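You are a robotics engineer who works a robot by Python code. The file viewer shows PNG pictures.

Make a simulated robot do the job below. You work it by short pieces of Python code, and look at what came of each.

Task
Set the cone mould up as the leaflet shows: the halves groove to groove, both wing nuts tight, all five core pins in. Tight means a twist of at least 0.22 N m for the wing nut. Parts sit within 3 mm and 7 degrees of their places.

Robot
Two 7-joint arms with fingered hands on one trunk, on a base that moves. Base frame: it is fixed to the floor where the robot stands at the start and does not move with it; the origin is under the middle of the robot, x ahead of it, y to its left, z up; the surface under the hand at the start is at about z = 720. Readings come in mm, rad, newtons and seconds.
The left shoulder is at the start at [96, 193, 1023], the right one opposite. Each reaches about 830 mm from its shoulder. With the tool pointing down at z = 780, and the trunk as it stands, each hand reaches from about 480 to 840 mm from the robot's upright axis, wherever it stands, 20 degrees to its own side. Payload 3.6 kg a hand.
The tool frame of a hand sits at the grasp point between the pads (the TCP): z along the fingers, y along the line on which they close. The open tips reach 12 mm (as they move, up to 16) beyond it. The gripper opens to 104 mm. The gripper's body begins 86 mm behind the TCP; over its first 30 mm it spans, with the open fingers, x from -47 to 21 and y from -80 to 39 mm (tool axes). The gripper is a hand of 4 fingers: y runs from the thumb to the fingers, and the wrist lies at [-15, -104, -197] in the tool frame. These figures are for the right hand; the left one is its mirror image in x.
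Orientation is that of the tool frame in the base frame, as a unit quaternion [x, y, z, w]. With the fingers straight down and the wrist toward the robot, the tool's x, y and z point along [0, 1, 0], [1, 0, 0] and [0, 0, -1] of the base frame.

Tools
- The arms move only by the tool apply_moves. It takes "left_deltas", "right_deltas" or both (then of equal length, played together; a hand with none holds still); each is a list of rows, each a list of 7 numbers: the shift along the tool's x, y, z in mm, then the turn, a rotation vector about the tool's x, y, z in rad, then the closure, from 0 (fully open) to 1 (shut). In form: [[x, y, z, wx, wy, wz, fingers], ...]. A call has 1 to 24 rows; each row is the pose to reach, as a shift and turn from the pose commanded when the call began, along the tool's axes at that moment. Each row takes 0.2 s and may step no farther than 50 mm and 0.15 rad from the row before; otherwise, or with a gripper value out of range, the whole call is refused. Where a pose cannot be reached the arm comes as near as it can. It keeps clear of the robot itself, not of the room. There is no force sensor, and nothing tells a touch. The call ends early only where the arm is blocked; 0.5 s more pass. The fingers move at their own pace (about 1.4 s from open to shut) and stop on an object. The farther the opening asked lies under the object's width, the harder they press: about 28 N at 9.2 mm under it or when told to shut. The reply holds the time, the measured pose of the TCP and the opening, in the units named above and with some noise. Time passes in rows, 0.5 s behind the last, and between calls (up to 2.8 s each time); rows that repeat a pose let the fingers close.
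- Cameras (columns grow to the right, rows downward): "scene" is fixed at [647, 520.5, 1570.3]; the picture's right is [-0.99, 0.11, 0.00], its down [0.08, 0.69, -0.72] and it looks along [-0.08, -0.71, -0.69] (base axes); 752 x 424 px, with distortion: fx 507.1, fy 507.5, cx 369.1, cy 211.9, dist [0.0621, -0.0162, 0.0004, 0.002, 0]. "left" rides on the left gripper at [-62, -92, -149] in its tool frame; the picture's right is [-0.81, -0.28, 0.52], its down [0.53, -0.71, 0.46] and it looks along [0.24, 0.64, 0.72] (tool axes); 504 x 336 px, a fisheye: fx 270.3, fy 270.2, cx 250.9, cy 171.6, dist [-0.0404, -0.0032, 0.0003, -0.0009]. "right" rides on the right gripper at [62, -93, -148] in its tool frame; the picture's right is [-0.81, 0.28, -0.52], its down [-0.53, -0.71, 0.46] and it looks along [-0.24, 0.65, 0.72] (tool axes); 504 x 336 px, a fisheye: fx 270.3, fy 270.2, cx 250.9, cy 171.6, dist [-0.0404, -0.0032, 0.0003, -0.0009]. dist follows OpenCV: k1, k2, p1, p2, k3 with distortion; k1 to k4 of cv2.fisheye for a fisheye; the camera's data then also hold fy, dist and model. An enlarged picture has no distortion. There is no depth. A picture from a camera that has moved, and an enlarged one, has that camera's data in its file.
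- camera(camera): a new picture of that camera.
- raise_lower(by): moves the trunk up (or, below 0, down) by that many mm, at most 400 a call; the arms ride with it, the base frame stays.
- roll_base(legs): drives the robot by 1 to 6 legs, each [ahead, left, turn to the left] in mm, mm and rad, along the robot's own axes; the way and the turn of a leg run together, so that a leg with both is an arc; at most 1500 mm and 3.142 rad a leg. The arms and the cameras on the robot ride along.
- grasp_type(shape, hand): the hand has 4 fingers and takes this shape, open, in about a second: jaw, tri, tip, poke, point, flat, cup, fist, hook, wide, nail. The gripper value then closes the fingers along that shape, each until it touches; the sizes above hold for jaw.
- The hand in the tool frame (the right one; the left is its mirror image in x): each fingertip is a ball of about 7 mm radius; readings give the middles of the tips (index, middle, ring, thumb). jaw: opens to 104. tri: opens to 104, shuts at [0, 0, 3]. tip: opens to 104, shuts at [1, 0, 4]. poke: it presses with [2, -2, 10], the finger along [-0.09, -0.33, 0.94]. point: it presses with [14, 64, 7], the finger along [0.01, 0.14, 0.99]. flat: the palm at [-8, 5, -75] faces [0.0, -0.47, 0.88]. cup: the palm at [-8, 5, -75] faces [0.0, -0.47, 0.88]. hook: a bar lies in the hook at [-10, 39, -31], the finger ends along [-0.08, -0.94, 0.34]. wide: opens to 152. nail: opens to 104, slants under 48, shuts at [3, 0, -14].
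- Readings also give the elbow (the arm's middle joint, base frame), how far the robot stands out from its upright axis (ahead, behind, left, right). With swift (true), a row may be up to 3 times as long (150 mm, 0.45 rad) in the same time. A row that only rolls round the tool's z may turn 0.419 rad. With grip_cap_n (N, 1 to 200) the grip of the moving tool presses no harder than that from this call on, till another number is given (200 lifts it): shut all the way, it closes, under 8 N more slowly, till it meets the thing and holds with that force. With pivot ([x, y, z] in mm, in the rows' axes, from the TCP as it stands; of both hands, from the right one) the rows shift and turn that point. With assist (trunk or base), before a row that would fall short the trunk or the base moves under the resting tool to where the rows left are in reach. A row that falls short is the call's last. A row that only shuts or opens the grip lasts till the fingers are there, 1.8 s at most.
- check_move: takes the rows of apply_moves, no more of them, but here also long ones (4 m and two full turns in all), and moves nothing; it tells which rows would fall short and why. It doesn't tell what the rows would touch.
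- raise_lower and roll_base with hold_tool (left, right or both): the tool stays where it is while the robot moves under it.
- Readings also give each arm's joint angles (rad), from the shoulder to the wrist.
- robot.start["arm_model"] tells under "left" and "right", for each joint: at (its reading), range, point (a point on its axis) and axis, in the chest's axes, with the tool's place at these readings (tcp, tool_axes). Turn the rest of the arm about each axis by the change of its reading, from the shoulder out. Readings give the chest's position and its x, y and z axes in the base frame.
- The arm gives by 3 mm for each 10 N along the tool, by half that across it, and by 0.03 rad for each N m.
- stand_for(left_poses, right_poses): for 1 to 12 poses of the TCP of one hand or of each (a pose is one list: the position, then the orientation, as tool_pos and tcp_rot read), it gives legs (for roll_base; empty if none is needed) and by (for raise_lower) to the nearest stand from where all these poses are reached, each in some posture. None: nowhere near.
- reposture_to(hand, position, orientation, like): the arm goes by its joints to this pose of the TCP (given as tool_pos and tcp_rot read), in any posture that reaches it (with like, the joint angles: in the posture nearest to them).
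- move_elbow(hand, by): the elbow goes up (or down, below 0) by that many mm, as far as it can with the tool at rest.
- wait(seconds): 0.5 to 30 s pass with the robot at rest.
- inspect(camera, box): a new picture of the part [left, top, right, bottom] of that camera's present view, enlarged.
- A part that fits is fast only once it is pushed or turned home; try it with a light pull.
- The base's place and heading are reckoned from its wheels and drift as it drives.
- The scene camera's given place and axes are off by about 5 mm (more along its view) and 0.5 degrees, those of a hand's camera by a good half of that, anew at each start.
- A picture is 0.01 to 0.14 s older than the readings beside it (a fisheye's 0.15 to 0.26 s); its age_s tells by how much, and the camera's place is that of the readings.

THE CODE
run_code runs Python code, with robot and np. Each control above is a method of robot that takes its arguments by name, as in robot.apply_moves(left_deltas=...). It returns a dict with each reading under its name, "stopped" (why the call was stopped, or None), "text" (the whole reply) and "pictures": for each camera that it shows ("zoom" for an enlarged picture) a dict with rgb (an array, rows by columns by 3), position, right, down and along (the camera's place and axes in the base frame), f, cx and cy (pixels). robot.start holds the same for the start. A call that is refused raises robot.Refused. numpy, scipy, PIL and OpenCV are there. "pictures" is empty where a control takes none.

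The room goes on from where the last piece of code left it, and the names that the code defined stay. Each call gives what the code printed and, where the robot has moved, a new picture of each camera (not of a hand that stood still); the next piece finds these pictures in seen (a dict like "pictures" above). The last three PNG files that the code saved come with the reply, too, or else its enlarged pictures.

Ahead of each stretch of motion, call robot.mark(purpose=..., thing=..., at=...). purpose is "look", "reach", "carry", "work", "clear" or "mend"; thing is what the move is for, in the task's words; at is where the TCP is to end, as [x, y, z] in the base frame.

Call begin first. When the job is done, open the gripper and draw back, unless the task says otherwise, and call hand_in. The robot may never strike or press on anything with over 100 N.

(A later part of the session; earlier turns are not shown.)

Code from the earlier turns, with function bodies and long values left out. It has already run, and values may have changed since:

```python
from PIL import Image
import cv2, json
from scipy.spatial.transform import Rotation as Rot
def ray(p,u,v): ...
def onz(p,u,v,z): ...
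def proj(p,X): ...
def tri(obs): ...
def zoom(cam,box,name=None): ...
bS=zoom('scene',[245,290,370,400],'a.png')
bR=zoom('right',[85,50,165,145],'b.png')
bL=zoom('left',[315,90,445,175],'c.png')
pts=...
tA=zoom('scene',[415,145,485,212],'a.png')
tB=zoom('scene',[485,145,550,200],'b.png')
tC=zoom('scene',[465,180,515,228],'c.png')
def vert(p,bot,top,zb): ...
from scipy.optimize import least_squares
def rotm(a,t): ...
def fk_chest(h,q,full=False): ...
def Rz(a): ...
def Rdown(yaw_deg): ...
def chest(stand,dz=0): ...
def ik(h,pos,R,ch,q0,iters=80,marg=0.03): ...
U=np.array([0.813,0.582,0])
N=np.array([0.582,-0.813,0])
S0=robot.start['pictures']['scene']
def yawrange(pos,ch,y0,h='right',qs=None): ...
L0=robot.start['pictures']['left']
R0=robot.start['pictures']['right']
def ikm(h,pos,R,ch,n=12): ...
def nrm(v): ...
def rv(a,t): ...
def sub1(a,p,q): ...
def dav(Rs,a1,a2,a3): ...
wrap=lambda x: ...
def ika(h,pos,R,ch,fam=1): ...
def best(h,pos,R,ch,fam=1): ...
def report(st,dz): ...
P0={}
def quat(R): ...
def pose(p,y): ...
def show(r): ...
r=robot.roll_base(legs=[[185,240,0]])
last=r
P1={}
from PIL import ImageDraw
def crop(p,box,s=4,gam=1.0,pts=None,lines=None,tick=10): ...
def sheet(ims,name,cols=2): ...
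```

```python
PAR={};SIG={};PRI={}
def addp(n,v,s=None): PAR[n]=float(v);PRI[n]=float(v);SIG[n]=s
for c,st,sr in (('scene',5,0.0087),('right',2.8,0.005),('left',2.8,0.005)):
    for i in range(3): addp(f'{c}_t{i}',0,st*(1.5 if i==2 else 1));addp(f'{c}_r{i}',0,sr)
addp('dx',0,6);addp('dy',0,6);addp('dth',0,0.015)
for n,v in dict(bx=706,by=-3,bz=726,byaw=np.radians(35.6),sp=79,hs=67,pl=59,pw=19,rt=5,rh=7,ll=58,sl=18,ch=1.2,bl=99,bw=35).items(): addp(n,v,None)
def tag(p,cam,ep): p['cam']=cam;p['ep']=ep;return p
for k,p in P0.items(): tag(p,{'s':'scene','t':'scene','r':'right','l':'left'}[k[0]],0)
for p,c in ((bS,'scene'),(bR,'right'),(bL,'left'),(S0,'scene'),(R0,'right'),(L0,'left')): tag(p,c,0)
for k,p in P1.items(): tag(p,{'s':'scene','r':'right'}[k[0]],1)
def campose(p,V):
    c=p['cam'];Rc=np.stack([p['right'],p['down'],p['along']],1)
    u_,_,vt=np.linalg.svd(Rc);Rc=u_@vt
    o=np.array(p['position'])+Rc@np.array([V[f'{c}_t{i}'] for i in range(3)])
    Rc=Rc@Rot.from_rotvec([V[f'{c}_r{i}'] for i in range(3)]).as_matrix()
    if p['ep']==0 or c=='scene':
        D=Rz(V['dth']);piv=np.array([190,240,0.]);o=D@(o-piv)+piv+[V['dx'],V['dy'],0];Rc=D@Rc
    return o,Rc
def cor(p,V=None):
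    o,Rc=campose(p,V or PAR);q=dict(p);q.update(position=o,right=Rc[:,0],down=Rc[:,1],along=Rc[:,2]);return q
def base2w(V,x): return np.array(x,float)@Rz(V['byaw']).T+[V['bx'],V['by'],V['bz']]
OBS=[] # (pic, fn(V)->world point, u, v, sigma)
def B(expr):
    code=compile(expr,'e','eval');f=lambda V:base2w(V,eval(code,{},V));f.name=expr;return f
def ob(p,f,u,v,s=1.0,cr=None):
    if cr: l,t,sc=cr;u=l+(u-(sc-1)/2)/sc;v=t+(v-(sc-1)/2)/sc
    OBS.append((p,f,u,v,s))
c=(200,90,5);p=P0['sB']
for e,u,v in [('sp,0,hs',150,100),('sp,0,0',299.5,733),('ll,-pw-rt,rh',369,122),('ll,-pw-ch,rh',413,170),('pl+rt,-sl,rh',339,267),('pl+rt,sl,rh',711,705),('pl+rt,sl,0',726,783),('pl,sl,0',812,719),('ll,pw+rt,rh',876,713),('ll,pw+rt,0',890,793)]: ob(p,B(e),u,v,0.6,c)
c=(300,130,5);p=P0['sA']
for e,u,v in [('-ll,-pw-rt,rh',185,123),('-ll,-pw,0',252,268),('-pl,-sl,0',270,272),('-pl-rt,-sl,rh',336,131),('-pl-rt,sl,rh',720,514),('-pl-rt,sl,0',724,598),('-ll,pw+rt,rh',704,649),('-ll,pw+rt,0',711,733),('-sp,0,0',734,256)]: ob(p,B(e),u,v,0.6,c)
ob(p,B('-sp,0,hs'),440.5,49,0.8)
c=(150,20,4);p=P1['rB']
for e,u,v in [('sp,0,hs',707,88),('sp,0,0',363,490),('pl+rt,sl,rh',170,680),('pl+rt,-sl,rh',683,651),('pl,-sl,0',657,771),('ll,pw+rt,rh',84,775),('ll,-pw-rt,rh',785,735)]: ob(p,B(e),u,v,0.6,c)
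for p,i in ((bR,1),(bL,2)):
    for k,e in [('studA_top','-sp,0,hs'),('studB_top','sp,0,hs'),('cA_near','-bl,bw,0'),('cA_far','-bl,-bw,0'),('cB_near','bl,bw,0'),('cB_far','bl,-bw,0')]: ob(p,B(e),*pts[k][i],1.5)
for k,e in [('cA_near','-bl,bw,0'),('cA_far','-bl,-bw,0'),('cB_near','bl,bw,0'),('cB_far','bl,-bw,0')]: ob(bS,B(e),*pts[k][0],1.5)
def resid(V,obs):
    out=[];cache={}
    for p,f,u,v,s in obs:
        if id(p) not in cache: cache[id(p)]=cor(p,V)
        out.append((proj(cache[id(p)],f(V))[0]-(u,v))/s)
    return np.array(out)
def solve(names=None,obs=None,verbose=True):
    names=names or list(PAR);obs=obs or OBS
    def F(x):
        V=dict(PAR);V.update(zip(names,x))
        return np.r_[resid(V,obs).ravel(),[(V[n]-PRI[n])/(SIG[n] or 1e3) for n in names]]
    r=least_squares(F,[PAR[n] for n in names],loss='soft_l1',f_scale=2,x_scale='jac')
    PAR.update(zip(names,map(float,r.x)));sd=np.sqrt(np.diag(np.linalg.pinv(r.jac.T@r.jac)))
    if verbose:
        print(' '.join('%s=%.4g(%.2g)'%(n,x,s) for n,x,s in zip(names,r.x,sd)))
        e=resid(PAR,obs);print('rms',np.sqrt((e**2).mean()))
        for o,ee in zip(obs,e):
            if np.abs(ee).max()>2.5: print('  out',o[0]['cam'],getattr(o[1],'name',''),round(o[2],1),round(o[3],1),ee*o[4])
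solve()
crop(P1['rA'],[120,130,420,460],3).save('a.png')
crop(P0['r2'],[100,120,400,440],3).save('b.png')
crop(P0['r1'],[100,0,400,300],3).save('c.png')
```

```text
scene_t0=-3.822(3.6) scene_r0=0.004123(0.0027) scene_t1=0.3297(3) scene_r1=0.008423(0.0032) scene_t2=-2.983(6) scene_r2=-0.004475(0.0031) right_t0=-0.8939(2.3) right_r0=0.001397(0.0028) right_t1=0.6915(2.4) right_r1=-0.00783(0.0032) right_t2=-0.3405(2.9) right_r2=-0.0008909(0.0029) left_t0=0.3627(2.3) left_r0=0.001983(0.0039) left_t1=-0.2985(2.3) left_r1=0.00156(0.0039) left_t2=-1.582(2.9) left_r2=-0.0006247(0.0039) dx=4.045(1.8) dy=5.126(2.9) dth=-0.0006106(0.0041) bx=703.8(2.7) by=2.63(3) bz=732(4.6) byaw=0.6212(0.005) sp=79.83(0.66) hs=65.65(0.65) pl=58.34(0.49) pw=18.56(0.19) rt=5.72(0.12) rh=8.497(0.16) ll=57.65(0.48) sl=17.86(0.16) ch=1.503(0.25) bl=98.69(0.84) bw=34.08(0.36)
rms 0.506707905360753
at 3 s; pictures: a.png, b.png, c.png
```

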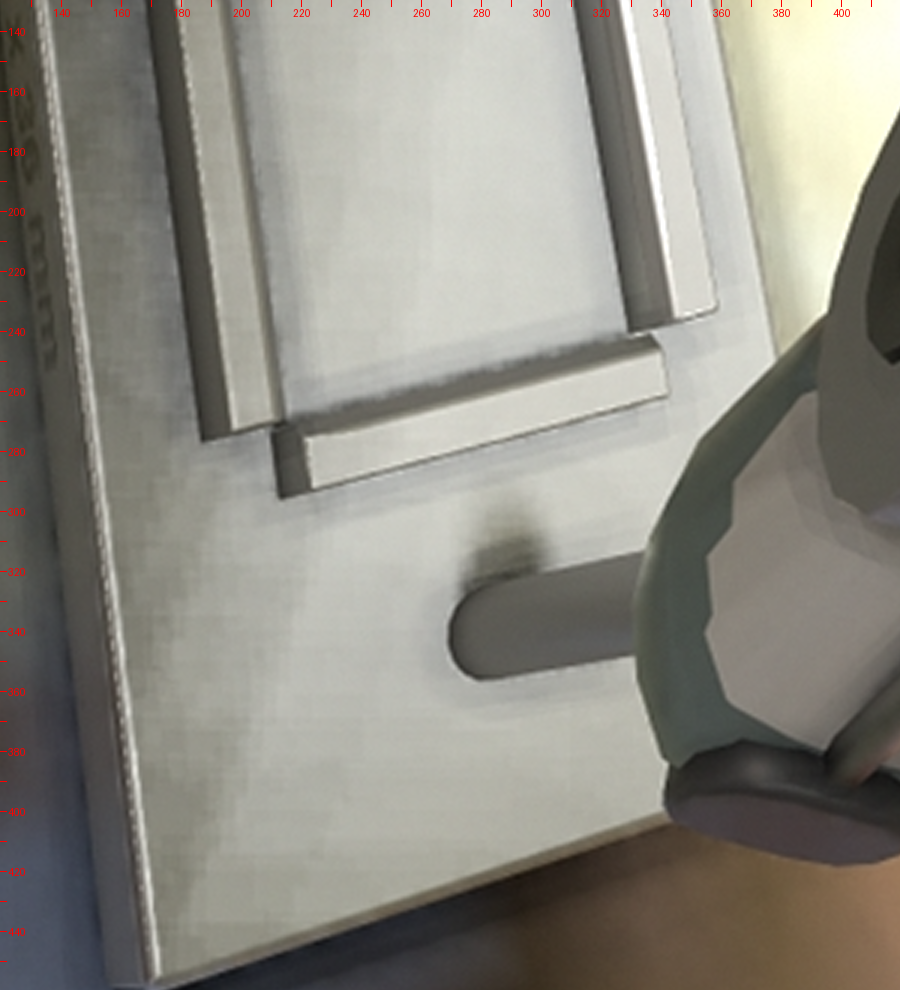

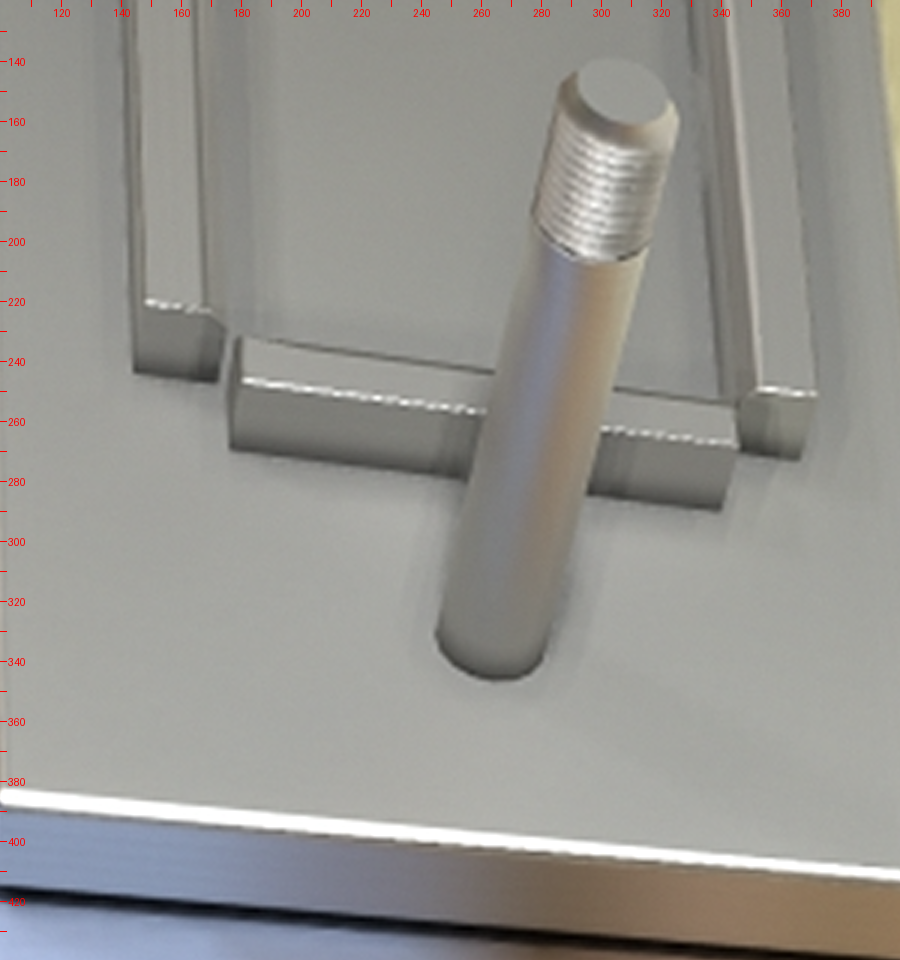

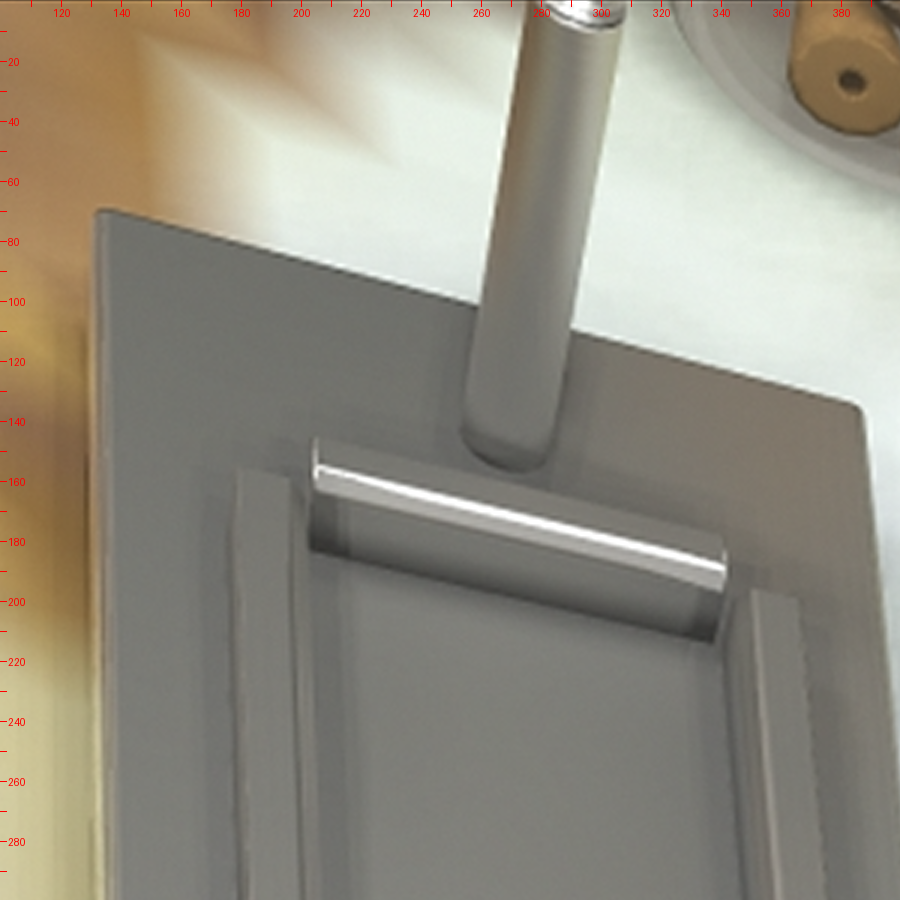

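```python
c=(120,130,3);p=P1['rA']
for e,u,v in [('-ll,pw+rt,0',201,442),('-ll,pw+rt,rh',233,432),('-pl-rt,sl,0',280,498),('-pl-rt,sl,rh',312,490),('-pl-rt,-sl,rh',668,396),('-ll,-pw-rt,rh',720,311),('-ll,-pw,0',629,334),('-sp,0,0',493,632)]: ob(p,B(e),u,v,0.7,c)
c=(100,120,3);p=P0['r2']
for e,u,v in [('-sp,0,hs',622,93),('-ll,pw+rt,0',132,373),('-ll,pw,0',219,382),('-ll,pw+rt,rh',143,300),('-pl-rt,sl,0',229,450),('-pl-rt,-sl,0',722,511),('-ll,-pw-rt,0',801,461),('-ll,-pw-rt,rh',818,393)]: ob(p,B(e),u,v,0.7,c)
c=(100,0,3);p=P0['r1']
for e,u,v in [('pl,sl,0',307,550),('pl,-sl,0',716,642),('pl+rt,sl,rh',314,436),('ll,pw+rt,rh',238,469),('ll,-pw-rt,rh',799,597)]: ob(p,B(e),u,v,0.8,c)
PRI['sp']=80;SIG['sp']=0.1
solve()
def meas(r): return np.array(r['right_tool_pos'],float),Rot.from_quat(r['right_tcp_rot']).as_matrix()
cmdp,cmdR=meas(last);cmdR=Rdown(0.49);cmdg=0.0
def rows_for(poses):
    return [list(map(float,np.r_[cmdR.T@(p-cmdp),Rot.from_matrix(cmdR.T@R).as_rotvec(),g])) for p,R,g in poses]
def chk(lst):
    r=robot.check_move(right_deltas=rows_for([(np.array(p,float),Rdown(y),0) for p,y in lst]));print(r['text'])
tAc,tBc,tCc=cor(tA),cor(tB),cor(tC)
for zb in (720,723):
    print('H1',*vert(tAc,(211,283),(219,205),zb),*vert(tAc,(481,379),(496,300),zb))
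    zt=zb+41.5
    print('H1 top back', onz(tAc,238,180,zt), onz(tAc,512,273,zt))
    print('H2',*vert(tAc,(513,107),(528,28),zb),'back',onz(tAc,496,9,zt),onz(tAc,317,127,zt))
    a,b=onz(tAc,437,227,zb+10),onz(tAc,677,66,zb+10);print('bar',a,b,np.linalg.norm(a-b))
print('cups',onz(cor(seen['scene']|dict(cam='scene',ep=1)),450,140,720))
chk([([500,-230,900],-30),([306,-487,850],-54),([306,-487,755],-54),([306,-487,850],-54),([500,-230,860],-54),([708,-4,840],-54),([708,-4,760],-54)])
```

```text
scene_t0=-4.397(3.3) scene_r0=0.004876(0.0022) scene_t1=0.7192(2.9) scene_r1=0.008233(0.003) scene_t2=-4.677(2.7) scene_r2=-0.004177(0.0029) right_t0=-0.9721(2.2) right_r0=0.002313(0.0021) right_t1=1.269(2.2) right_r1=-0.006739(0.0022) right_t2=-0.2693(2.9) right_r2=-0.0008724(0.0026) left_t0=0.1582(2.3) left_r0=0.002375(0.0039) left_t1=-0.5764(2.2) left_r1=0.001354(0.0039) left_t2=-1.651(2.8) left_r2=-0.001036(0.0039) dx=2.295(0.94) dy=2.454(0.99) dth=0.003571(0.0012) bx=704.1(2.6) by=1.819(2.2) bz=731.6(2.6) byaw=0.6254(0.0036) sp=79.99(0.099) hs=65.66(0.22) pl=58.42(0.12) pw=18.57(0.09) rt=5.782(0.087) rh=8.587(0.11) ll=57.77(0.098) sl=17.88(0.054) ch=1.514(0.23) bl=98.93(0.3) bw=34.16(0.23)
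rms 0.610977661943956
H1 [ 403.14 -423.61  720.  ] [ 403.37 -423.66  761.05] [ 308.06 -356.95  720.  ] [ 308.15 -356.99  761.41]
H1 top back [ 393.04 -437.72  761.5 ] [ 298.09 -371.7   761.5 ]
H2 [ 251.99 -524.34  720.  ] [ 251.92 -524.31  762.25] back [ 261.71 -539.74  761.5 ] [ 354.5 -468.   761.5]
bar [ 307.67 -437.6   730.  ] [ 178.51 -533.18  730.  ] 160.67975649659954
H1 [ 404.02 -420.26  723.  ] [ 404.24 -420.32  763.9 ] [ 309.27 -353.84  723.  ] [ 309.36 -353.88  764.26]
H1 top back [ 394.   -434.15  764.5 ] [ 299.4  -368.38  764.5 ]
H2 [ 253.4  -520.64  723.  ] [ 253.33 -520.61  765.1 ] back [ 263.16 -535.79  764.5 ] [ 355.61 -464.32  764.5 ]
bar [ 308.89 -434.16  733.  ] [ 180.2  -529.41  733.  ] 160.10796494331828
cups [ 288.52 -629.42  720.  ]
right hand would fall short: row 2, 3, 4 (row 2: joint 7 at its end (1 is at the shoulder); short by 18.0 mm and 0.017 rad; another posture of the arm reaches the last pose; with assist the robot looks for a place from which the rows are in reach)
right fingertips at the last pose, as now bent (base frame): [[746.0, -49.0, 757.0], [733.0, -60.0, 756.0], [719.0, -70.0, 760.0], [673.0, 42.0, 758.0]]
at 3 s; pictures: scene
```

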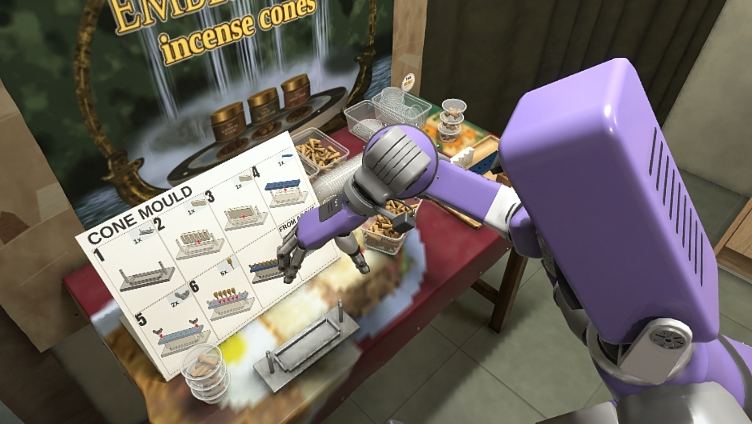

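```python
def chest_of(r): return np.array(r['chest position'],float),np.array(r['chest axes']).T
CH=chest_of(last)
T={'studA':[639,-45,795],'studB':[769,49,795],'mould':[704,2,765],'H1':[351,-395,755],'H2':[304,-493,755],'bar':[245,-482,730],'pin1':[195,-420,770],'pin5':[122,-472,770],'nut1':[238,-381,732],'nut2':[287,-309,732]}
def elb(pos,y,fam,ch,ez):
    r=ika('right',pos,Rdown(y),ch,fam)
    if r is None: return '--'
    Q,E,mg=r
    W=np.array(pos)+Rdown(y)@[-15,-104,-197];S=ch[0]+ch[1]@[20,-192.6,0]
    side=np.cross(W-S,E-S)[:,2]<0
    k=side&(Q[:,1]>0)&(Q[:,2]<1.5)
    if not k.any(): return '--'
    i=np.argmin(np.where(k,np.abs(E[:,2]-ez),1e9))
    return '%s ez%.0f'%(np.round(Q[i],2),E[i,2])
for dz in (0,):
  ch=(CH[0]+[0,0,dz],CH[1])
  for k,ys in [('studA',range(-150,151,30)),('studB',range(-120,121,30)),('mould',[-54]),('H1',[-125]),('H2',[-54]),('bar',[-54]),('pin1',[-54,-90]),('pin5',[-54,-90]),('nut1',[-10,-100]),('nut2',[-10,-100])]:
    for y in ys: print(k,y,'+',elb(T[k],y,1,ch,980+dz),'   -',elb(T[k],y,-1,ch,980+dz))
```

```text
studA -150 + [-0.74  2.27  1.22  1.72 -1.28  1.96  0.32] ez1054    - [-0.74  2.27  1.22  1.72  1.86 -1.96 -2.82] ez1054
studA -120 + [-0.68  2.27  1.15  1.93 -1.51  1.95 -0.03] ez1066    - --
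studA -90 + [-0.7   2.18  1.19  2.15 -1.82  1.94 -0.42] ez1057    - [-0.7   2.18  1.19  2.15  1.32 -1.94  2.73] ez1057
studA -60 + [ 2.    1.15 -1.45  2.35 -2.22  1.96 -1.  ] ez994    - [ 2.    1.15 -1.45  2.35  0.92 -1.96  2.14] ez994
studA -30 + [ 1.7   1.35 -1.15  2.45 -2.35  1.62 -1.56] ez986    - [ 1.7   1.35 -1.15  2.45  0.79 -1.62  1.58] ez986
studA 0 + [ 0.7   1.42 -0.11  2.4  -2.21  1.23 -2.22] ez974    - [ 0.7   1.42 -0.11  2.4   0.93 -1.23  0.92] ez974
studA 30 + [ 0.28  1.46  0.31  2.24 -1.77  0.95 -2.99] ez989    - [ 0.28  1.46  0.31  2.24  1.37 -0.95  0.15] ez989
studA 60 + [ 1.01  1.45 -0.4   2.03 -1.32  1.05  2.51] ez987    - [ 1.01  1.45 -0.4   2.03  1.83 -1.05 -0.63] ez987
studA 90 + [ 1.71  1.34 -1.08  1.81 -1.08  1.33  1.95] ez989    - [ 1.71  1.34 -1.08  1.81  2.06 -1.33 -1.2 ] ez989
studA 120 + [ 1.79  1.16 -1.11  1.63 -1.08  1.69  1.55] ez973    - [ 1.79  1.16 -1.11  1.63  2.06 -1.69 -1.59] ez973
studA 150 + [ 1.91  1.02 -1.24  1.55 -1.14  1.94  1.17] ez976    - [ 1.91  1.02 -1.24  1.55  2.   -1.94 -1.97] ez976
studB -120 + [ 2.32  0.37 -1.87  1.19 -1.55  1.99 -0.27] ez1045    - [ 2.32  0.37 -1.87  1.19  1.59 -1.99  2.87] ez1045
studB -90 + [ 2.27  0.5  -1.75  1.51 -1.87  1.96 -0.61] ez1034    - [ 2.27  0.5  -1.75  1.51  1.28 -1.96  2.53] ez1034
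studB -60 + [ 2.    0.65 -1.39  1.78 -2.3   1.98 -1.13] ez972    - [ 2.    0.65 -1.39  1.78  0.84 -1.98  2.01] ez972
studB -30 + [ 1.96  0.82 -1.36  1.95 -2.37  1.68 -1.57] ez971    - [ 1.96  0.82 -1.36  1.95  0.78 -1.68  1.57] ez971
studB 0 + [ 2.    0.99 -1.41  1.98 -2.24  1.26 -2.07] ez986    - [ 2.    0.99 -1.41  1.98  0.9  -1.26  1.08] ez986
studB 30 + [ 1.94  1.05 -1.31  1.87 -1.9   1.01 -2.81] ez980    - [ 1.94  1.05 -1.31  1.87  1.24 -1.01  0.34] ez980
studB 60 + [ 1.94  0.99 -1.28  1.64 -1.43  1.05  2.65] ez978    - [ 1.94  0.99 -1.28  1.64  1.71 -1.05 -0.49] ez978
studB 90 + [ 1.98  0.84 -1.3   1.34 -1.16  1.35  2.  ] ez979    - [ 1.98  0.84 -1.3   1.34  1.98 -1.35 -1.14] ez979
studB 120 + [ 2.03  0.64 -1.31  1.01 -1.13  1.71  1.47] ez983    - [ 2.03  0.64 -1.31  1.01  2.01 -1.71 -1.67] ez983
mould -54 + [ 1.97  0.92 -1.49  2.11 -2.32  1.88 -1.09] ez974    - [ 1.97  0.92 -1.49  2.11  0.82 -1.88  2.05] ez974
H1 -125 + [ 2.37  2.23 -1.86  1.99 -2.32  1.72 -1.18] ez989    - [ 2.37  2.23 -1.86  1.99  0.82 -1.72  1.96] ez989
H2 -54 + [ 1.66  2.3  -1.87  1.51 -0.91  0.29  2.94] ez1114    - [ 2.36  2.43 -1.76  1.51  1.43 -0.82  0.06] ez985
bar -54 + [-0.64  0.57  1.39  1.49 -1.72  0.89  3.  ] ez947    - [ 2.37  2.55 -1.81  1.49  1.53 -0.76 -0.13] ez978
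pin1 -54 + [-0.76  0.32  1.49  1.74 -1.64  0.93  2.99] ez971    - [-0.76  0.32  1.49  1.74  1.5  -0.93 -0.16] ez971
pin1 -90 + [-0.81  0.34  1.43  1.95 -2.19  1.06 -2.26] ez986    - [-0.81  0.34  1.43  1.95  0.95 -1.06  0.88] ez986
pin5 -54 + [-0.81  0.43  1.48  1.32 -1.34  0.93  2.59] ez989    - [-0.81  0.43  1.48  1.32  1.8  -0.93 -0.55] ez989
pin5 -90 + [-0.78  0.38  1.49  1.6  -2.02  0.97 -2.62] ez978    - [-0.78  0.38  1.49  1.6   1.12 -0.97  0.53] ez978
nut1 -10 + [-0.77  0.45  1.36  1.57 -1.14  1.07  2.04] ez975    - [-0.77  0.45  1.36  1.57  2.   -1.07 -1.1 ] ez975
nut1 -100 + [-0.77  0.4   1.27  2.13 -2.45  1.24 -1.82] ez971    - [-0.77  0.4   1.27  2.13  0.69 -1.24  1.32] ez971
nut2 -10 + [-0.83  0.34  1.3   1.96 -1.28  0.9   2.3 ] ez987    - [-0.83  0.34  1.3   1.96  1.87 -0.9  -0.84] ez987
nut2 -100 + [-0.82  0.44  1.18  2.41 -2.55  1.41 -1.53] ez983    - [-0.82  0.44  1.18  2.41  0.59 -1.41  1.61] ez983
at 3 s; pictures: none, as the robot has not moved
```

```python
for dz in (0,100):
  ch=(CH[0]+[0,0,dz],CH[1])
  for k,pp,y in [('H2hover',[304,-493,840],-54),('H2',T['H2'],-54),('H1',T['H1'],-125),('pin1',T['pin1'],-54),('mould',T['mould'],-54),('mouldhi',[704,2,850],-54)]:
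    Q,E,mg=ika('right',pp,Rdown(y),ch,-1)
    kk=(Q[:,1]<1.57)&(Q[:,1]>0)&(E[:,2]<1023+dz)
    print(dz,k)
    for q,e,m in list(zip(Q[kk],E[kk],mg[kk]))[::3]: print('    ',q,np.round(e),round(m,2))
```

```text
7.] 0.52
     [ 0.31  0.67  1.69  1.51  0.62 -1.6  -0.42] [ 214. -166.  809.] 0.4
     [ 0.53  0.69  1.74  1.51  0.43 -1.7  -0.59] [ 261. -171.  803.] 0.31
     [ 0.76  0.73  1.79  1.51  0.21 -1.76 -0.76] [ 309. -178.  810.] 0.25
     [ 0.98  0.77  1.83  1.51 -0.01 -1.77 -0.95] [ 352. -186.  828.] 0.23
     [ 1.22  0.82  1.86  1.51 -0.23 -1.75 -1.14] [ 389. -195.  857.] 0.25
     [ 1.47  0.87  1.87  1.51 -0.44 -1.69 -1.32] [ 418. -204.  894.] 0.32
     [ 1.73  0.92  1.86  1.51 -0.64 -1.6  -1.48] [ 435. -213.  938.] 0.41
     [ 2.02  0.97  1.83  1.51 -0.82 -1.47 -1.62] [ 440. -221.  986.] 0.53
     [-0.93  0.73  1.34  1.51  1.54 -0.7   0.07] [  77. -180. 1016.] 0.22
     [-0.71  0.7   1.39  1.51  1.38 -0.88  0.04] [  76. -173.  969.] 0.45
     [-0.49  0.67  1.45  1.51  1.22 -1.06 -0.01] [  87. -167.  923.] 0.67
     [-0.27  0.66  1.51  1.51  1.07 -1.23 -0.1 ] [ 110. -164.  881.] 0.77
0 H1
     [ 0.69  0.45  1.22  1.99 -0.45 -1.99  0.68] [ 312. -109.  754.] 0.02
     [ 0.91  0.38  1.29  1.99 -0.65 -1.87  0.47] [371. -91. 755.] 0.14
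     [ 1.12  0.33  1.37  1.99 -0.82 -1.72  0.3 ] [428. -76. 772.] 0.29
     [ 1.34  0.3   1.45  1.99 -0.96 -1.54  0.16] [480. -66. 804.] 0.47
     [ 1.56  0.28  1.54  1.99 -1.08 -1.35  0.04] [523. -61. 847.] 0.52
     [ 1.78  0.28  1.64  1.99 -1.17 -1.14 -0.07] [554. -62. 900.] 0.52
     [ 2.    0.31  1.73  1.99 -1.26 -0.93 -0.16] [571. -69. 959.] 0.52
     [ 2.22  0.35  1.81  1.99 -1.33 -0.71 -0.24] [ 573.  -80. 1019.] 0.52
     [-0.67  0.89  1.25  1.99  0.77 -1.77  1.91] [ 124. -210.  969.] 0.24
     [-0.37  0.81  1.18  1.99  0.59 -1.91  1.73] [ 132. -196.  909.] 0.09
0 pin1
     [-0.15  0.37  1.83  1.74  1.07 -1.52 -0.34] [ 85. -91. 831.] 0.48
     [ 0.05  0.43  1.92  1.74  0.9  -1.7  -0.45] [ 130. -106.  803.] 0.31
     [ 0.25  0.51  2.01  1.74  0.71 -1.84 -0.6 ] [ 179. -125.  788.] 0.16
     [ 0.45  0.6   2.09  1.74  0.49 -1.96 -0.78] [ 229. -146.  786.] 0.05
     [ 1.3   0.98  2.13  1.74 -0.46 -1.97 -1.59] [ 372. -221.  892.] 0.03
     [ 1.62  1.07  2.03  1.74 -0.68 -1.86 -1.78] [ 388. -235.  942.] 0.14
     [ 2.03  1.14  1.84  1.74 -0.88 -1.72 -1.93] [ 391. -244.  996.] 0.29
     [-0.82  0.33  1.45  1.74  1.55 -0.86 -0.15] [  6. -80. 989.] 0.33
     [-0.62  0.32  1.57  1.74  1.4  -1.07 -0.18] [ 16. -77. 936.] 0.53
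     [-0.42  0.33  1.68  1.74  1.26 -1.27 -0.23] [ 39. -79. 886.] 0.73
     [-0.22  0.36  1.79  1.74  1.12 -1.46 -0.31] [ 72. -87. 843.] 0.54
0 mould
     [ 2.21  0.91 -1.78  2.11  0.93 -1.76  2.15] [ 504. -177. 1016.] 0.25
     [ 1.85  0.91 -1.35  2.11  0.77 -1.93  1.99] [ 493. -177.  953.] 0.07
0 mouldhi
100 H2hover
     [-0.12  0.64  1.52  1.5   0.97 -1.3  -0.17] [ 130. -159.  953.] 0.71
     [ 0.09  0.63  1.6   1.5   0.81 -1.44 -0.29] [ 167. -159.  924.] 0.57
     [ 0.3   0.65  1.67  1.5   0.63 -1.56 -0.43] [ 211. -161.  905.] 0.45
     [ 0.52  0.67  1.73  1.5   0.44 -1.66 -0.59] [ 258. -165.  898.] 0.35
     [ 0.74  0.7   1.79  1.5   0.24 -1.72 -0.76] [ 305. -172.  903.] 0.29
     [ 0.96  0.74  1.85  1.5   0.02 -1.74 -0.95] [ 348. -180.  920.] 0.27
     [ 1.18  0.79  1.89  1.5  -0.2  -1.72 -1.13] [ 386. -190.  948.] 0.28
     [ 1.42  0.85  1.91  1.5  -0.4  -1.67 -1.31] [ 415. -200.  984.] 0.34
     [ 1.68  0.91  1.91  1.5  -0.6  -1.58 -1.47] [ 433. -210. 1027.] 0.43
     [ 1.95  0.96  1.89  1.5  -0.78 -1.46 -1.61] [ 439. -220. 1073.] 0.54
     [ 2.25  1.01  1.84  1.5  -0.94 -1.32 -1.74] [ 433. -227. 1120.] 0.68
     [-0.77  0.71  1.33  1.5   1.42 -0.78  0.06] [  77. -176. 1081.] 0.38
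     [-0.55  0.68  1.39  1.5   1.27 -0.96  0.  ] [  83. -168. 1035.] 0.6
     [-0.34  0.65  1.46  1.5   1.12 -1.14 -0.07] [ 101. -163.  991.] 0.82
100 H2
     [-0.11  0.59  1.33  1.37  1.   -1.04 -0.22] [ 128. -147.  940.] 0.96
     [ 0.07  0.56  1.44  1.37  0.85 -1.18 -0.33] [ 159. -140.  910.] 0.83
     [ 0.26  0.55  1.55  1.37  0.7  -1.3  -0.46] [ 197. -137.  889.] 0.71
     [ 0.45  0.55  1.66  1.37  0.53 -1.4  -0.61] [ 239. -138.  877.] 0.61
     [ 0.63  0.58  1.77  1.37  0.35 -1.47 -0.76] [ 282. -143.  876.] 0.53
     [ 0.82  0.61  1.87  1.37  0.17 -1.52 -0.93] [ 324. -152.  886.] 0.49
     [ 1.01  0.67  1.97  1.37 -0.02 -1.53 -1.1 ] [ 361. -163.  906.] 0.48
     [ 1.19  0.74  2.06  1.37 -0.21 -1.51 -1.27] [ 391. -177.  934.] 0.5
     [ 1.39  0.82  2.13  1.37 -0.4  -1.46 -1.43] [ 412. -193.  969.] 0.44
     [ 1.59  0.91  2.18  1.37 -0.57 -1.38 -1.59] [ 423. -208. 1008.] 0.39
     [ 1.82  1.    2.21  1.37 -0.74 -1.28 -1.73] [ 422. -223. 1049.] 0.36
     [ 2.07  1.09  2.19  1.37 -0.89 -1.15 -1.85] [ 410. -236. 1089.] 0.37
     [-1.01  0.91  0.96  1.37  1.8  -0.28 -0.01] [ 117. -211. 1120.] 0.14
     [-0.81  0.82  1.01  1.37  1.55 -0.45  0.04] [  99. -195. 1083.] 0.35
     [-0.61  0.74  1.08  1.37  1.38 -0.62  0.01] [  92. -180. 1043.] 0.54
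     [-0.42  0.67  1.17  1.37  1.24 -0.79 -0.06] [  97. -166. 1002.] 0.73
     [-0.24  0.62  1.27  1.37  1.1  -0.94 -0.15] [ 112. -153.  964.] 0.92
100 H1
     [ 0.02  0.58  0.93  1.86  0.19 -1.8   1.52] [ 160. -142.  911.] 0.21
     [ 0.21  0.47  1.    1.86 -0.01 -1.81  1.3 ] [ 193. -113.  873.] 0.19
     [ 0.4   0.37  1.09  1.86 -0.21 -1.79  1.08] [237. -86. 846.] 0.22
     [ 0.6   0.28  1.2   1.86 -0.4  -1.73  0.87] [288. -63. 831.] 0.28
     [ 0.8   0.22  1.31  1.86 -0.56 -1.63  0.67] [343. -45. 829.] 0.38
     [ 1.    0.18  1.44  1.86 -0.71 -1.5   0.5 ] [398. -33. 841.] 0.51
     [ 1.2   0.17  1.57  1.86 -0.83 -1.35  0.34] [451. -29. 867.] 0.57
     [ 1.41  0.18  1.7   1.86 -0.94 -1.18  0.2 ] [496. -33. 903.] 0.58
     [ 1.61  0.22  1.83  1.86 -1.02 -1.    0.06] [531. -44. 948.] 0.62
     [ 1.81  0.29  1.95  1.86 -1.08 -0.81 -0.08] [554. -61. 998.] 0.62
     [ 2.    0.37  2.05  1.86 -1.11 -0.62 -0.23] [ 562.  -84. 1051.] 0.52
     [ 2.19  0.47  2.14  1.86 -1.09 -0.42 -0.43] [ 557. -110. 1102.] 0.43
     [-0.85  1.05  0.97  1.86  0.78 -1.41  2.21] [ 157. -232. 1096.] 0.3
     [-0.56  0.92  0.89  1.86  0.65 -1.56  2.05] [ 139. -213. 1044.] 0.45
     [-0.32  0.79  0.87  1.86  0.49 -1.67  1.87] [ 135. -189.  992.] 0.33
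     [-0.11  0.67  0.9   1.86  0.32 -1.76  1.67] [ 145. -161.  942.] 0.25
100 pin1
     [-0.21  0.27  1.56  1.62  1.12 -1.17 -0.39] [ 70. -62. 929.] 0.67
     [-0.02  0.28  1.69  1.62  0.97 -1.34 -0.5 ] [108. -65. 894.] 0.67
     [ 0.17  0.31  1.83  1.62  0.82 -1.49 -0.62] [152. -73. 870.] 0.52
     [ 0.35  0.37  1.95  1.62  0.65 -1.62 -0.77] [199. -88. 857.] 0.39
     [ 0.53  0.45  2.07  1.62  0.46 -1.72 -0.93] [ 246. -108.  856.] 0.28
     [ 0.71  0.55  2.17  1.62  0.25 -1.79 -1.12] [ 290. -131.  868.] 0.22
     [ 0.88  0.66  2.26  1.62  0.03 -1.82 -1.32] [ 328. -157.  891.] 0.19
     [ 1.06  0.78  2.33  1.62 -0.19 -1.8  -1.52] [ 358. -182.  925.] 0.2
     [ 1.26  0.91  2.37  1.62 -0.41 -1.74 -1.71] [ 376. -206.  966.] 0.19
     [ 1.48  1.04  2.38  1.62 -0.6  -1.65 -1.89] [ 382. -227. 1013.] 0.19
     [ 1.77  1.17  2.31  1.62 -0.78 -1.52 -2.04] [ 376. -244. 1061.] 0.26
     [ 2.21  1.27  2.09  1.62 -0.94 -1.38 -2.17] [ 358. -254. 1108.] 0.48
     [-0.89  0.44  1.09  1.62  1.65 -0.47 -0.22] [  19. -107. 1098.] 0.27
     [-0.71  0.36  1.2   1.62  1.48 -0.66 -0.22] [  17.  -88. 1050.] 0.45
     [-0.52  0.31  1.33  1.62  1.34 -0.86 -0.27] [  27.  -73. 1002.] 0.63
     [-0.33  0.28  1.47  1.62  1.2  -1.05 -0.34] [ 49. -64. 957.] 0.68
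100 mould
     [ 1.13  0.66 -0.74  1.98  0.17 -1.93  1.6 ] [ 431. -124.  905.] 0.08
     [ 0.99  0.49 -0.5   1.98 -0.05 -1.94  1.35] [409. -82. 866.] 0.07
     [ 0.9   0.3  -0.31  1.98 -0.27 -1.9   1.12] [392. -31. 838.] 0.1
     [ 0.85  0.09 -0.15  1.98 -0.46 -1.82  0.9 ] [381.  28. 824.] 0.19
     [ 2.17  0.81 -2.06  1.98  0.8  -1.53  2.33] [ 524. -155. 1098.] 0.48
     [ 1.86  0.87 -1.68  1.98  0.66 -1.68  2.16] [ 499. -167. 1043.] 0.33
     [ 1.54  0.85 -1.28  1.98  0.5  -1.8   1.97] [ 473. -164.  988.] 0.2
     [ 1.27  0.76 -0.93  1.98  0.31 -1.89  1.75] [ 447. -145.  936.] 0.12
100 mouldhi
     [ 2.16  0.91 -1.77  2.09  0.89 -1.75  2.16] [ 504. -176. 1106.] 0.26
     [ 1.8   0.91 -1.34  2.09  0.72 -1.92  1.99] [ 490. -175. 1043.] 0.09
at 3 s; pictures: none, as the robot has not moved
```

```python
robot.mark(purpose='reach',thing='first mould half',at=[300,-488,840])
r=robot.raise_lower(by=100);show(r);last=r
r=robot.grasp_type(shape='tri',hand='right');show(r);last=r
P2={}
P2['r']=tag(zoom('right',[140,200,260,330],'a.png'),'right',1)
CH=chest_of(last)
Q,E,mg=ika('right',[300,-488,840],Rdown(-54),CH,-1)
kk=(Q[:,1]<1.57)&(Q[:,1]>0)&(E[:,2]<1120)
i=np.argmax(np.where(kk,mg,-1));qg=Q[i];print(qg,E[i],mg[i])
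qs=np.array(last['right_joint angles'])
for s in np.linspace(0,1,11):
    p,Rm,Pj,_=fk_chest('right',qs+s*(qg-qs),True)
    X=CH[1]@p+CH[0];print(round(s,1),np.round(X),'u,n',round(X@U),round(X@N),'z-axis',CH[1]@Rm[:,2],'wrist',np.round(CH[1]@Pj[5]+CH[0]),'elbow',np.round(CH[1]@Pj[3]+CH[0]))
```

```text
t 4.8 stopped None
R pos [658.5, 20.2, 1061.4] yaw 0.65 z-axis [-0.0056, -0.0029, -1.0] open 103.4 jaw
tips [[6.4, 58.6, 3.1], [-11.4, 58.9, 4.2], [-27.9, 58.0, 0.2], [0.4, -59.2, 2.2]]
q [1.848, 1.019, -0.675, 2.215, -1.89, 1.868, -2.203] elbow [452.2, -205.4, 1088.0]
chest [252.9, 242.5, 1126.7] [0.8504, 0.0069, -0.5261] base [191.7, 241.1, 0.012]
t 5.7 stopped None
R pos [657.4, 22.1, 1063.1] yaw 0.65 z-axis [-0.0042, -0.0014, -1.0] open 102.1 tri
tips [[9.3, 57.7, 2.7], [-9.2, 59.5, 4.1], [-24.4, -7.2, -50.0], [0.4, -59.2, 2.2]]
q [1.85, 1.019, -0.674, 2.215, -1.89, 1.868, -2.203] elbow [452.2, -205.4, 1088.0]
chest [252.7, 242.5, 1126.7] [0.8505, 0.0069, -0.526] base [191.7, 241.1, 0.012]
[-0.33  0.65  1.47  1.54  1.04 -1.22 -0.06] [  96.06 -163.41  968.03] 0.7850312519472487
0.0 [ 657.   20. 1064.] u,n 546 366 z-axis [-0. -0. -1.] wrist [ 554.    5. 1261.] elbow [ 452. -205. 1090.]
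0.1 [ 646.  104. 1078.] u,n 586 291 z-axis [-0.16  0.55 -0.82] wrist [ 574.  -26. 1245.] elbow [ 448. -201. 1052.]
0.2 [ 637.  141. 1146.] u,n 600 257 z-axis [-0.27  0.91 -0.3 ] wrist [ 590.  -65. 1220.] elbow [ 435. -197. 1015.]
0.3 [ 653.  100. 1232.] u,n 589 298 z-axis [-0.21  0.9   0.37] wrist [ 598. -111. 1185.] elbow [ 412. -194.  979.]
0.4 [ 688.  -18. 1285.] u,n 549 416 z-axis [0.03 0.49 0.87] wrist [ 593. -163. 1143.] elbow [ 380. -191.  949.]
0.5 [ 715. -185. 1265.] u,n 474 567 z-axis [ 0.29 -0.14  0.95] wrist [ 571. -216. 1097.] elbow [ 340. -188.  925.]
0.6 [ 701. -352. 1174.] u,n 365 694 z-axis [ 0.41 -0.7   0.59] wrist [ 531. -270. 1053.] elbow [ 294. -185.  910.]
0.7 [ 631. -474. 1044.] u,n 238 753 z-axis [ 0.32 -0.95 -0.  ] wrist [ 472. -319. 1019.] elbow [ 244. -181.  906.]
0.8 [ 522. -530.  925.] u,n 116 735 z-axis [ 0.12 -0.82 -0.55] wrist [ 397. -361. 1001.] elbow [ 192. -176.  914.]
0.9 [ 402. -527.  852.] u,n 20 663 z-axis [-0.01 -0.44 -0.9 ] wrist [ 312. -393. 1006.] elbow [ 142. -170.  935.]
1.0 [ 300. -488.  840.] u,n -40 571 z-axis [-0. -0. -1.] wrist [ 227. -412. 1037.] elbow [  96. -163.  968.]
at 6 s; pictures: scene, right, left, a.png
```

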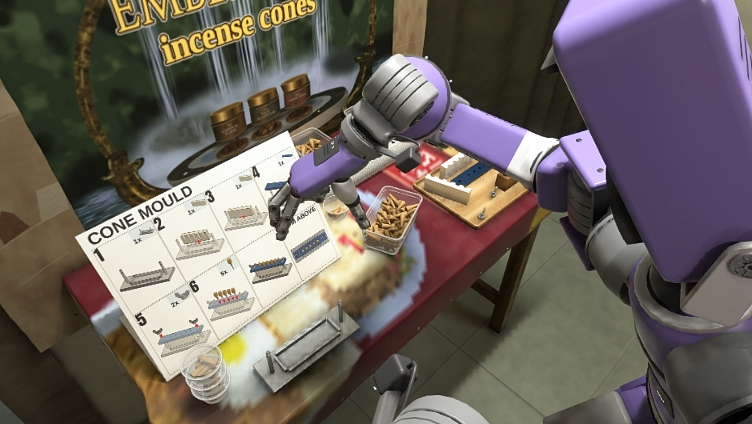

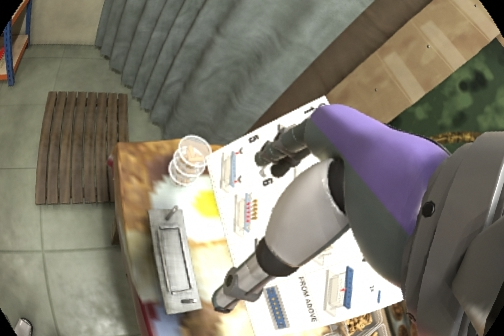

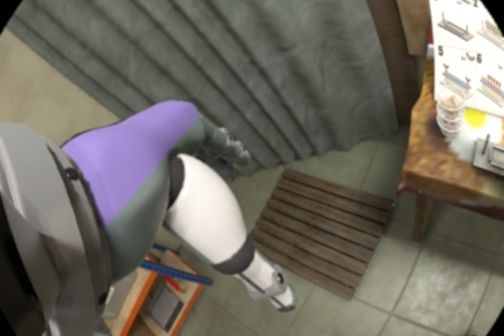

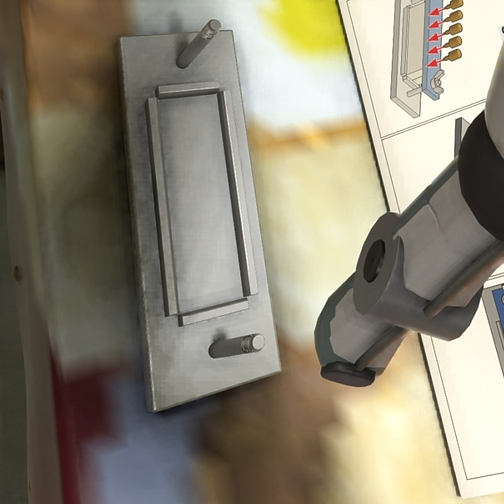

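```python
P2['rB']=tag(zoom('right',[145,200,205,260]),'right',1)
P2['rA']=tag(zoom('right',[152,258,212,318]),'right',1)
robot.mark(purpose='reach',thing='first mould half',at=[300,-488,845])
try:
    r=robot.reposture_to(hand='right',position=[300,-488,845],orientation=quat(Rdown(-53)),like=[float(x) for x in qg]);show(r);last=r
    cmdp=np.array([300,-488,845.]);cmdR=Rdown(-53)
except robot.Refused as e: print('refused',e)
```

```text
t 10.5 stopped None
R pos [301.1, -488.7, 844.6] yaw -53.17 z-axis [0.0019, 0.0006, -1.0] open 102.1 tri
tips [[9.3, 57.7, 2.7], [-9.2, 59.5, 4.1], [-25.3, -7.2, -55.6], [-0.4, -60.1, 1.7]]
q [-0.335, 0.656, 1.484, 1.534, 1.058, -1.229, -0.08] elbow [95.0, -162.6, 973.4]
chest [252.4, 241.9, 1127.5] [0.8519, 0.007, -0.5237] base [191.7, 241.1, 0.012]
at 11 s; pictures: scene, right, 039_zoom.png, 040_zoom.png
```

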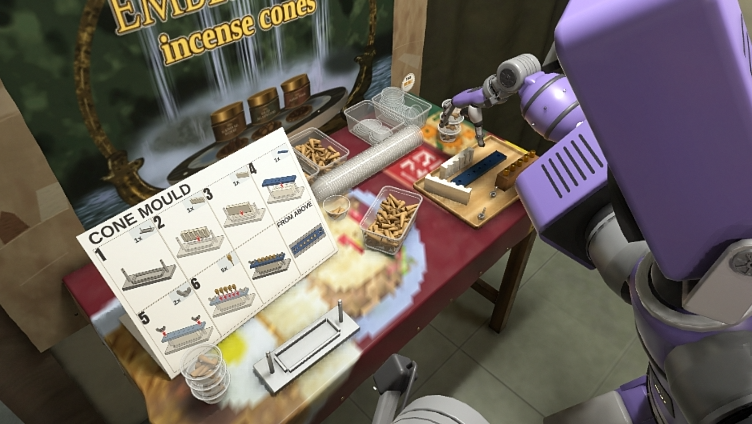

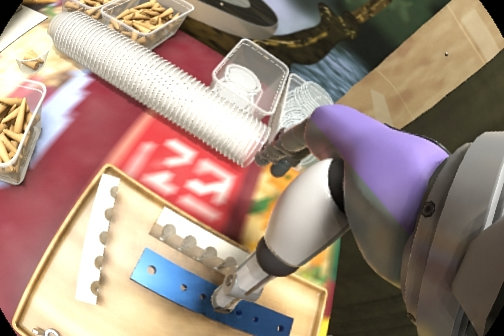

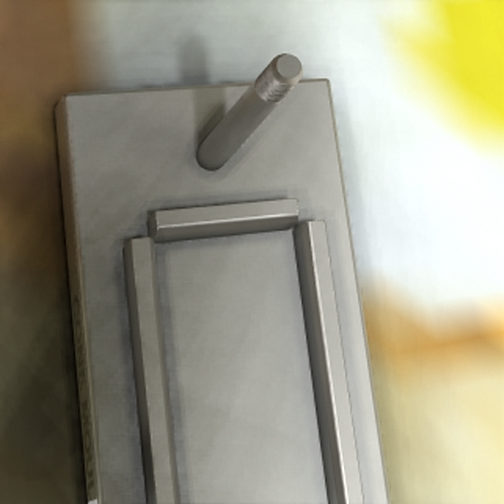

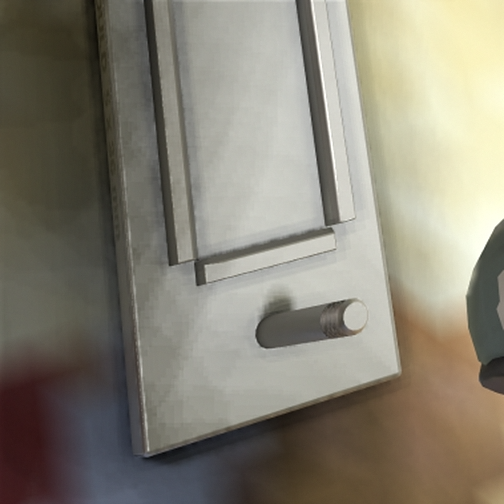

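```python
S3=tag(dict(seen['scene']),'scene',1);R3=tag(dict(seen['right']),'right',1)
sheet([crop(S0,[60,110,380,410],2),crop(S3,[60,110,380,410],2)],'a.png')
d=np.abs(S3['rgb'].astype(int)-S0['rgb'].astype(int)).max(2);Image.fromarray(np.clip(d*3,0,255).astype(np.uint8)).save('b.png')
Sc=cor(S3)
for a,b in [((342,258),(338,252)),((167,382),(171,379))]: print(onz(Sc,*a,721),onz(Sc,*b,721))
print(last['text'])
```

```text
[ 625.67 -215.51  721.  ] [ 633.37 -234.12  721.  ]
[954.36  41.88 721.  ] [948.42  36.88 721.  ]
time: 10.5
left_tool_pos: [713.6, 424.9, 1094.4]
left_tcp_rot: [0.704, 0.71, -0.001, 0.0]
left_opening: 103.6
left_shape: jaw
left_fingertips: [[-6.0, 57.8, 2.5], [11.0, 59.1, 3.8], [28.6, 60.3, -0.4], [0.0, -58.7, 2.1]]
left_joint angles: [1.915, 0.695, -0.67, 1.96, 1.049, -2.005, 0.855]
left_elbow: [516.7, 623.7, 1088.7]
right_tool_pos: [301.1, -488.7, 844.6]
right_tcp_rot: [0.949, 0.316, 0.001, 0.0]
right_opening: 102.1
right_shape: tri
right_fingertips: [[9.3, 57.7, 2.7], [-9.2, 59.5, 4.1], [-25.3, -7.2, -55.6], [-0.4, -60.1, 1.7]]
right_joint angles: [-0.335, 0.656, 1.484, 1.534, 1.058, -1.229, -0.08]
right_elbow: [95.0, -162.6, 973.4]
trunk travel left (down, up): [-350.0, 186.0]
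robot x, y, heading: [191.7, 241.1, 0.012]
stands out: [600.0, 273.0, 456.0, 803.0]
chest position: [252.4, 241.9, 1127.5]
chest axes: [[0.8519, 0.007, -0.5237], [-0.0082, 1.0, 0.0], [0.5237, 0.0042, 0.8519]]
at 11 s; pictures: a.png, b.png
```

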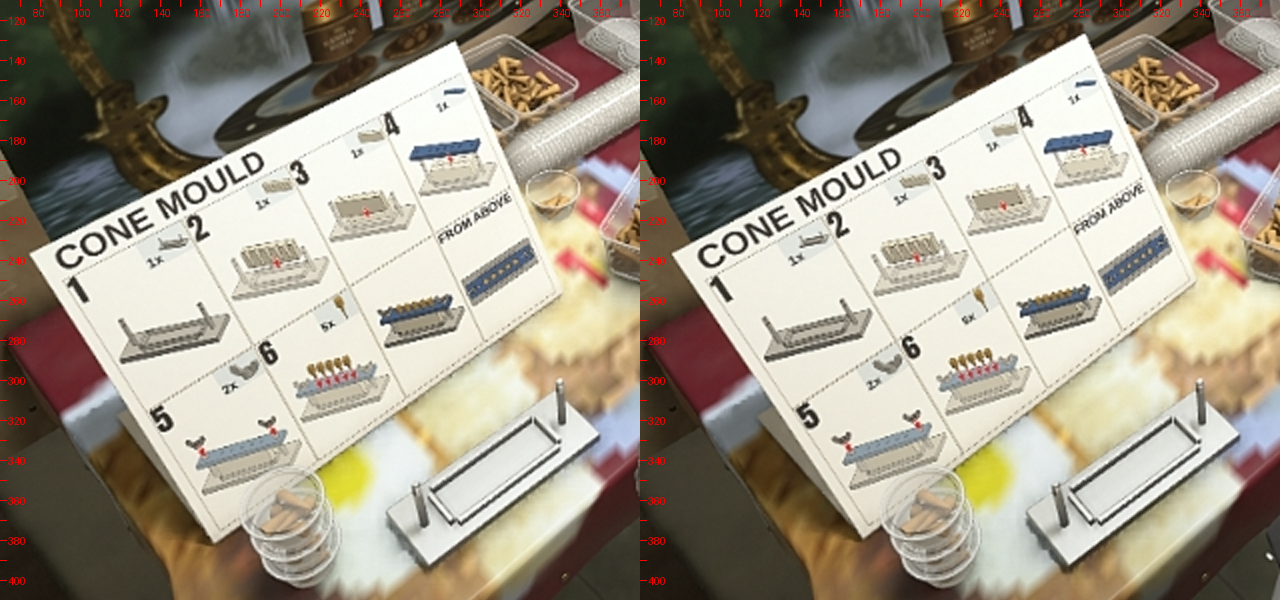

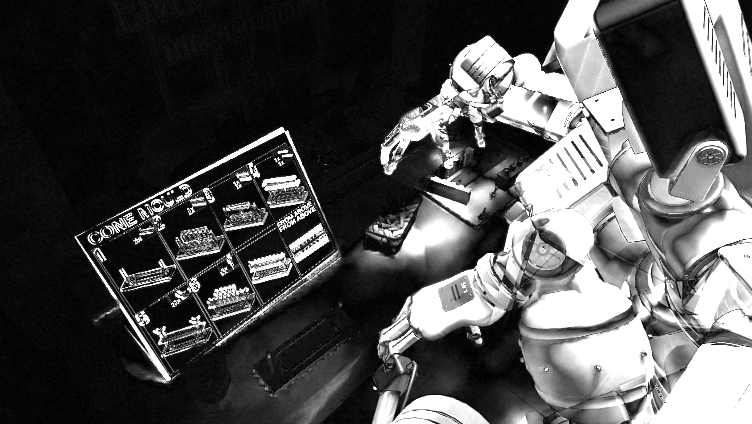

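```python
P3={}
P3['h2']=tag(zoom('right',[145,195,275,325]),'right',1)
P3['h1']=tag(zoom('right',[40,168,175,310]),'right',1)
P3['bar']=tag(zoom('right',[125,200,300,336]),'right',1)
P3['s']=tag(zoom('scene',[415,140,505,210]),'scene',1)
crop(P3['h2'],[0,0,504,504],2,gam=1.8).save('a.png')
crop(P3['h1'],[0,0,504,504],2,gam=1.8).save('b.png')
crop(P3['s'],[130,0,690,421],2).save('c.png')
```

```text
at 11 s; pictures: a.png, b.png, c.png
```

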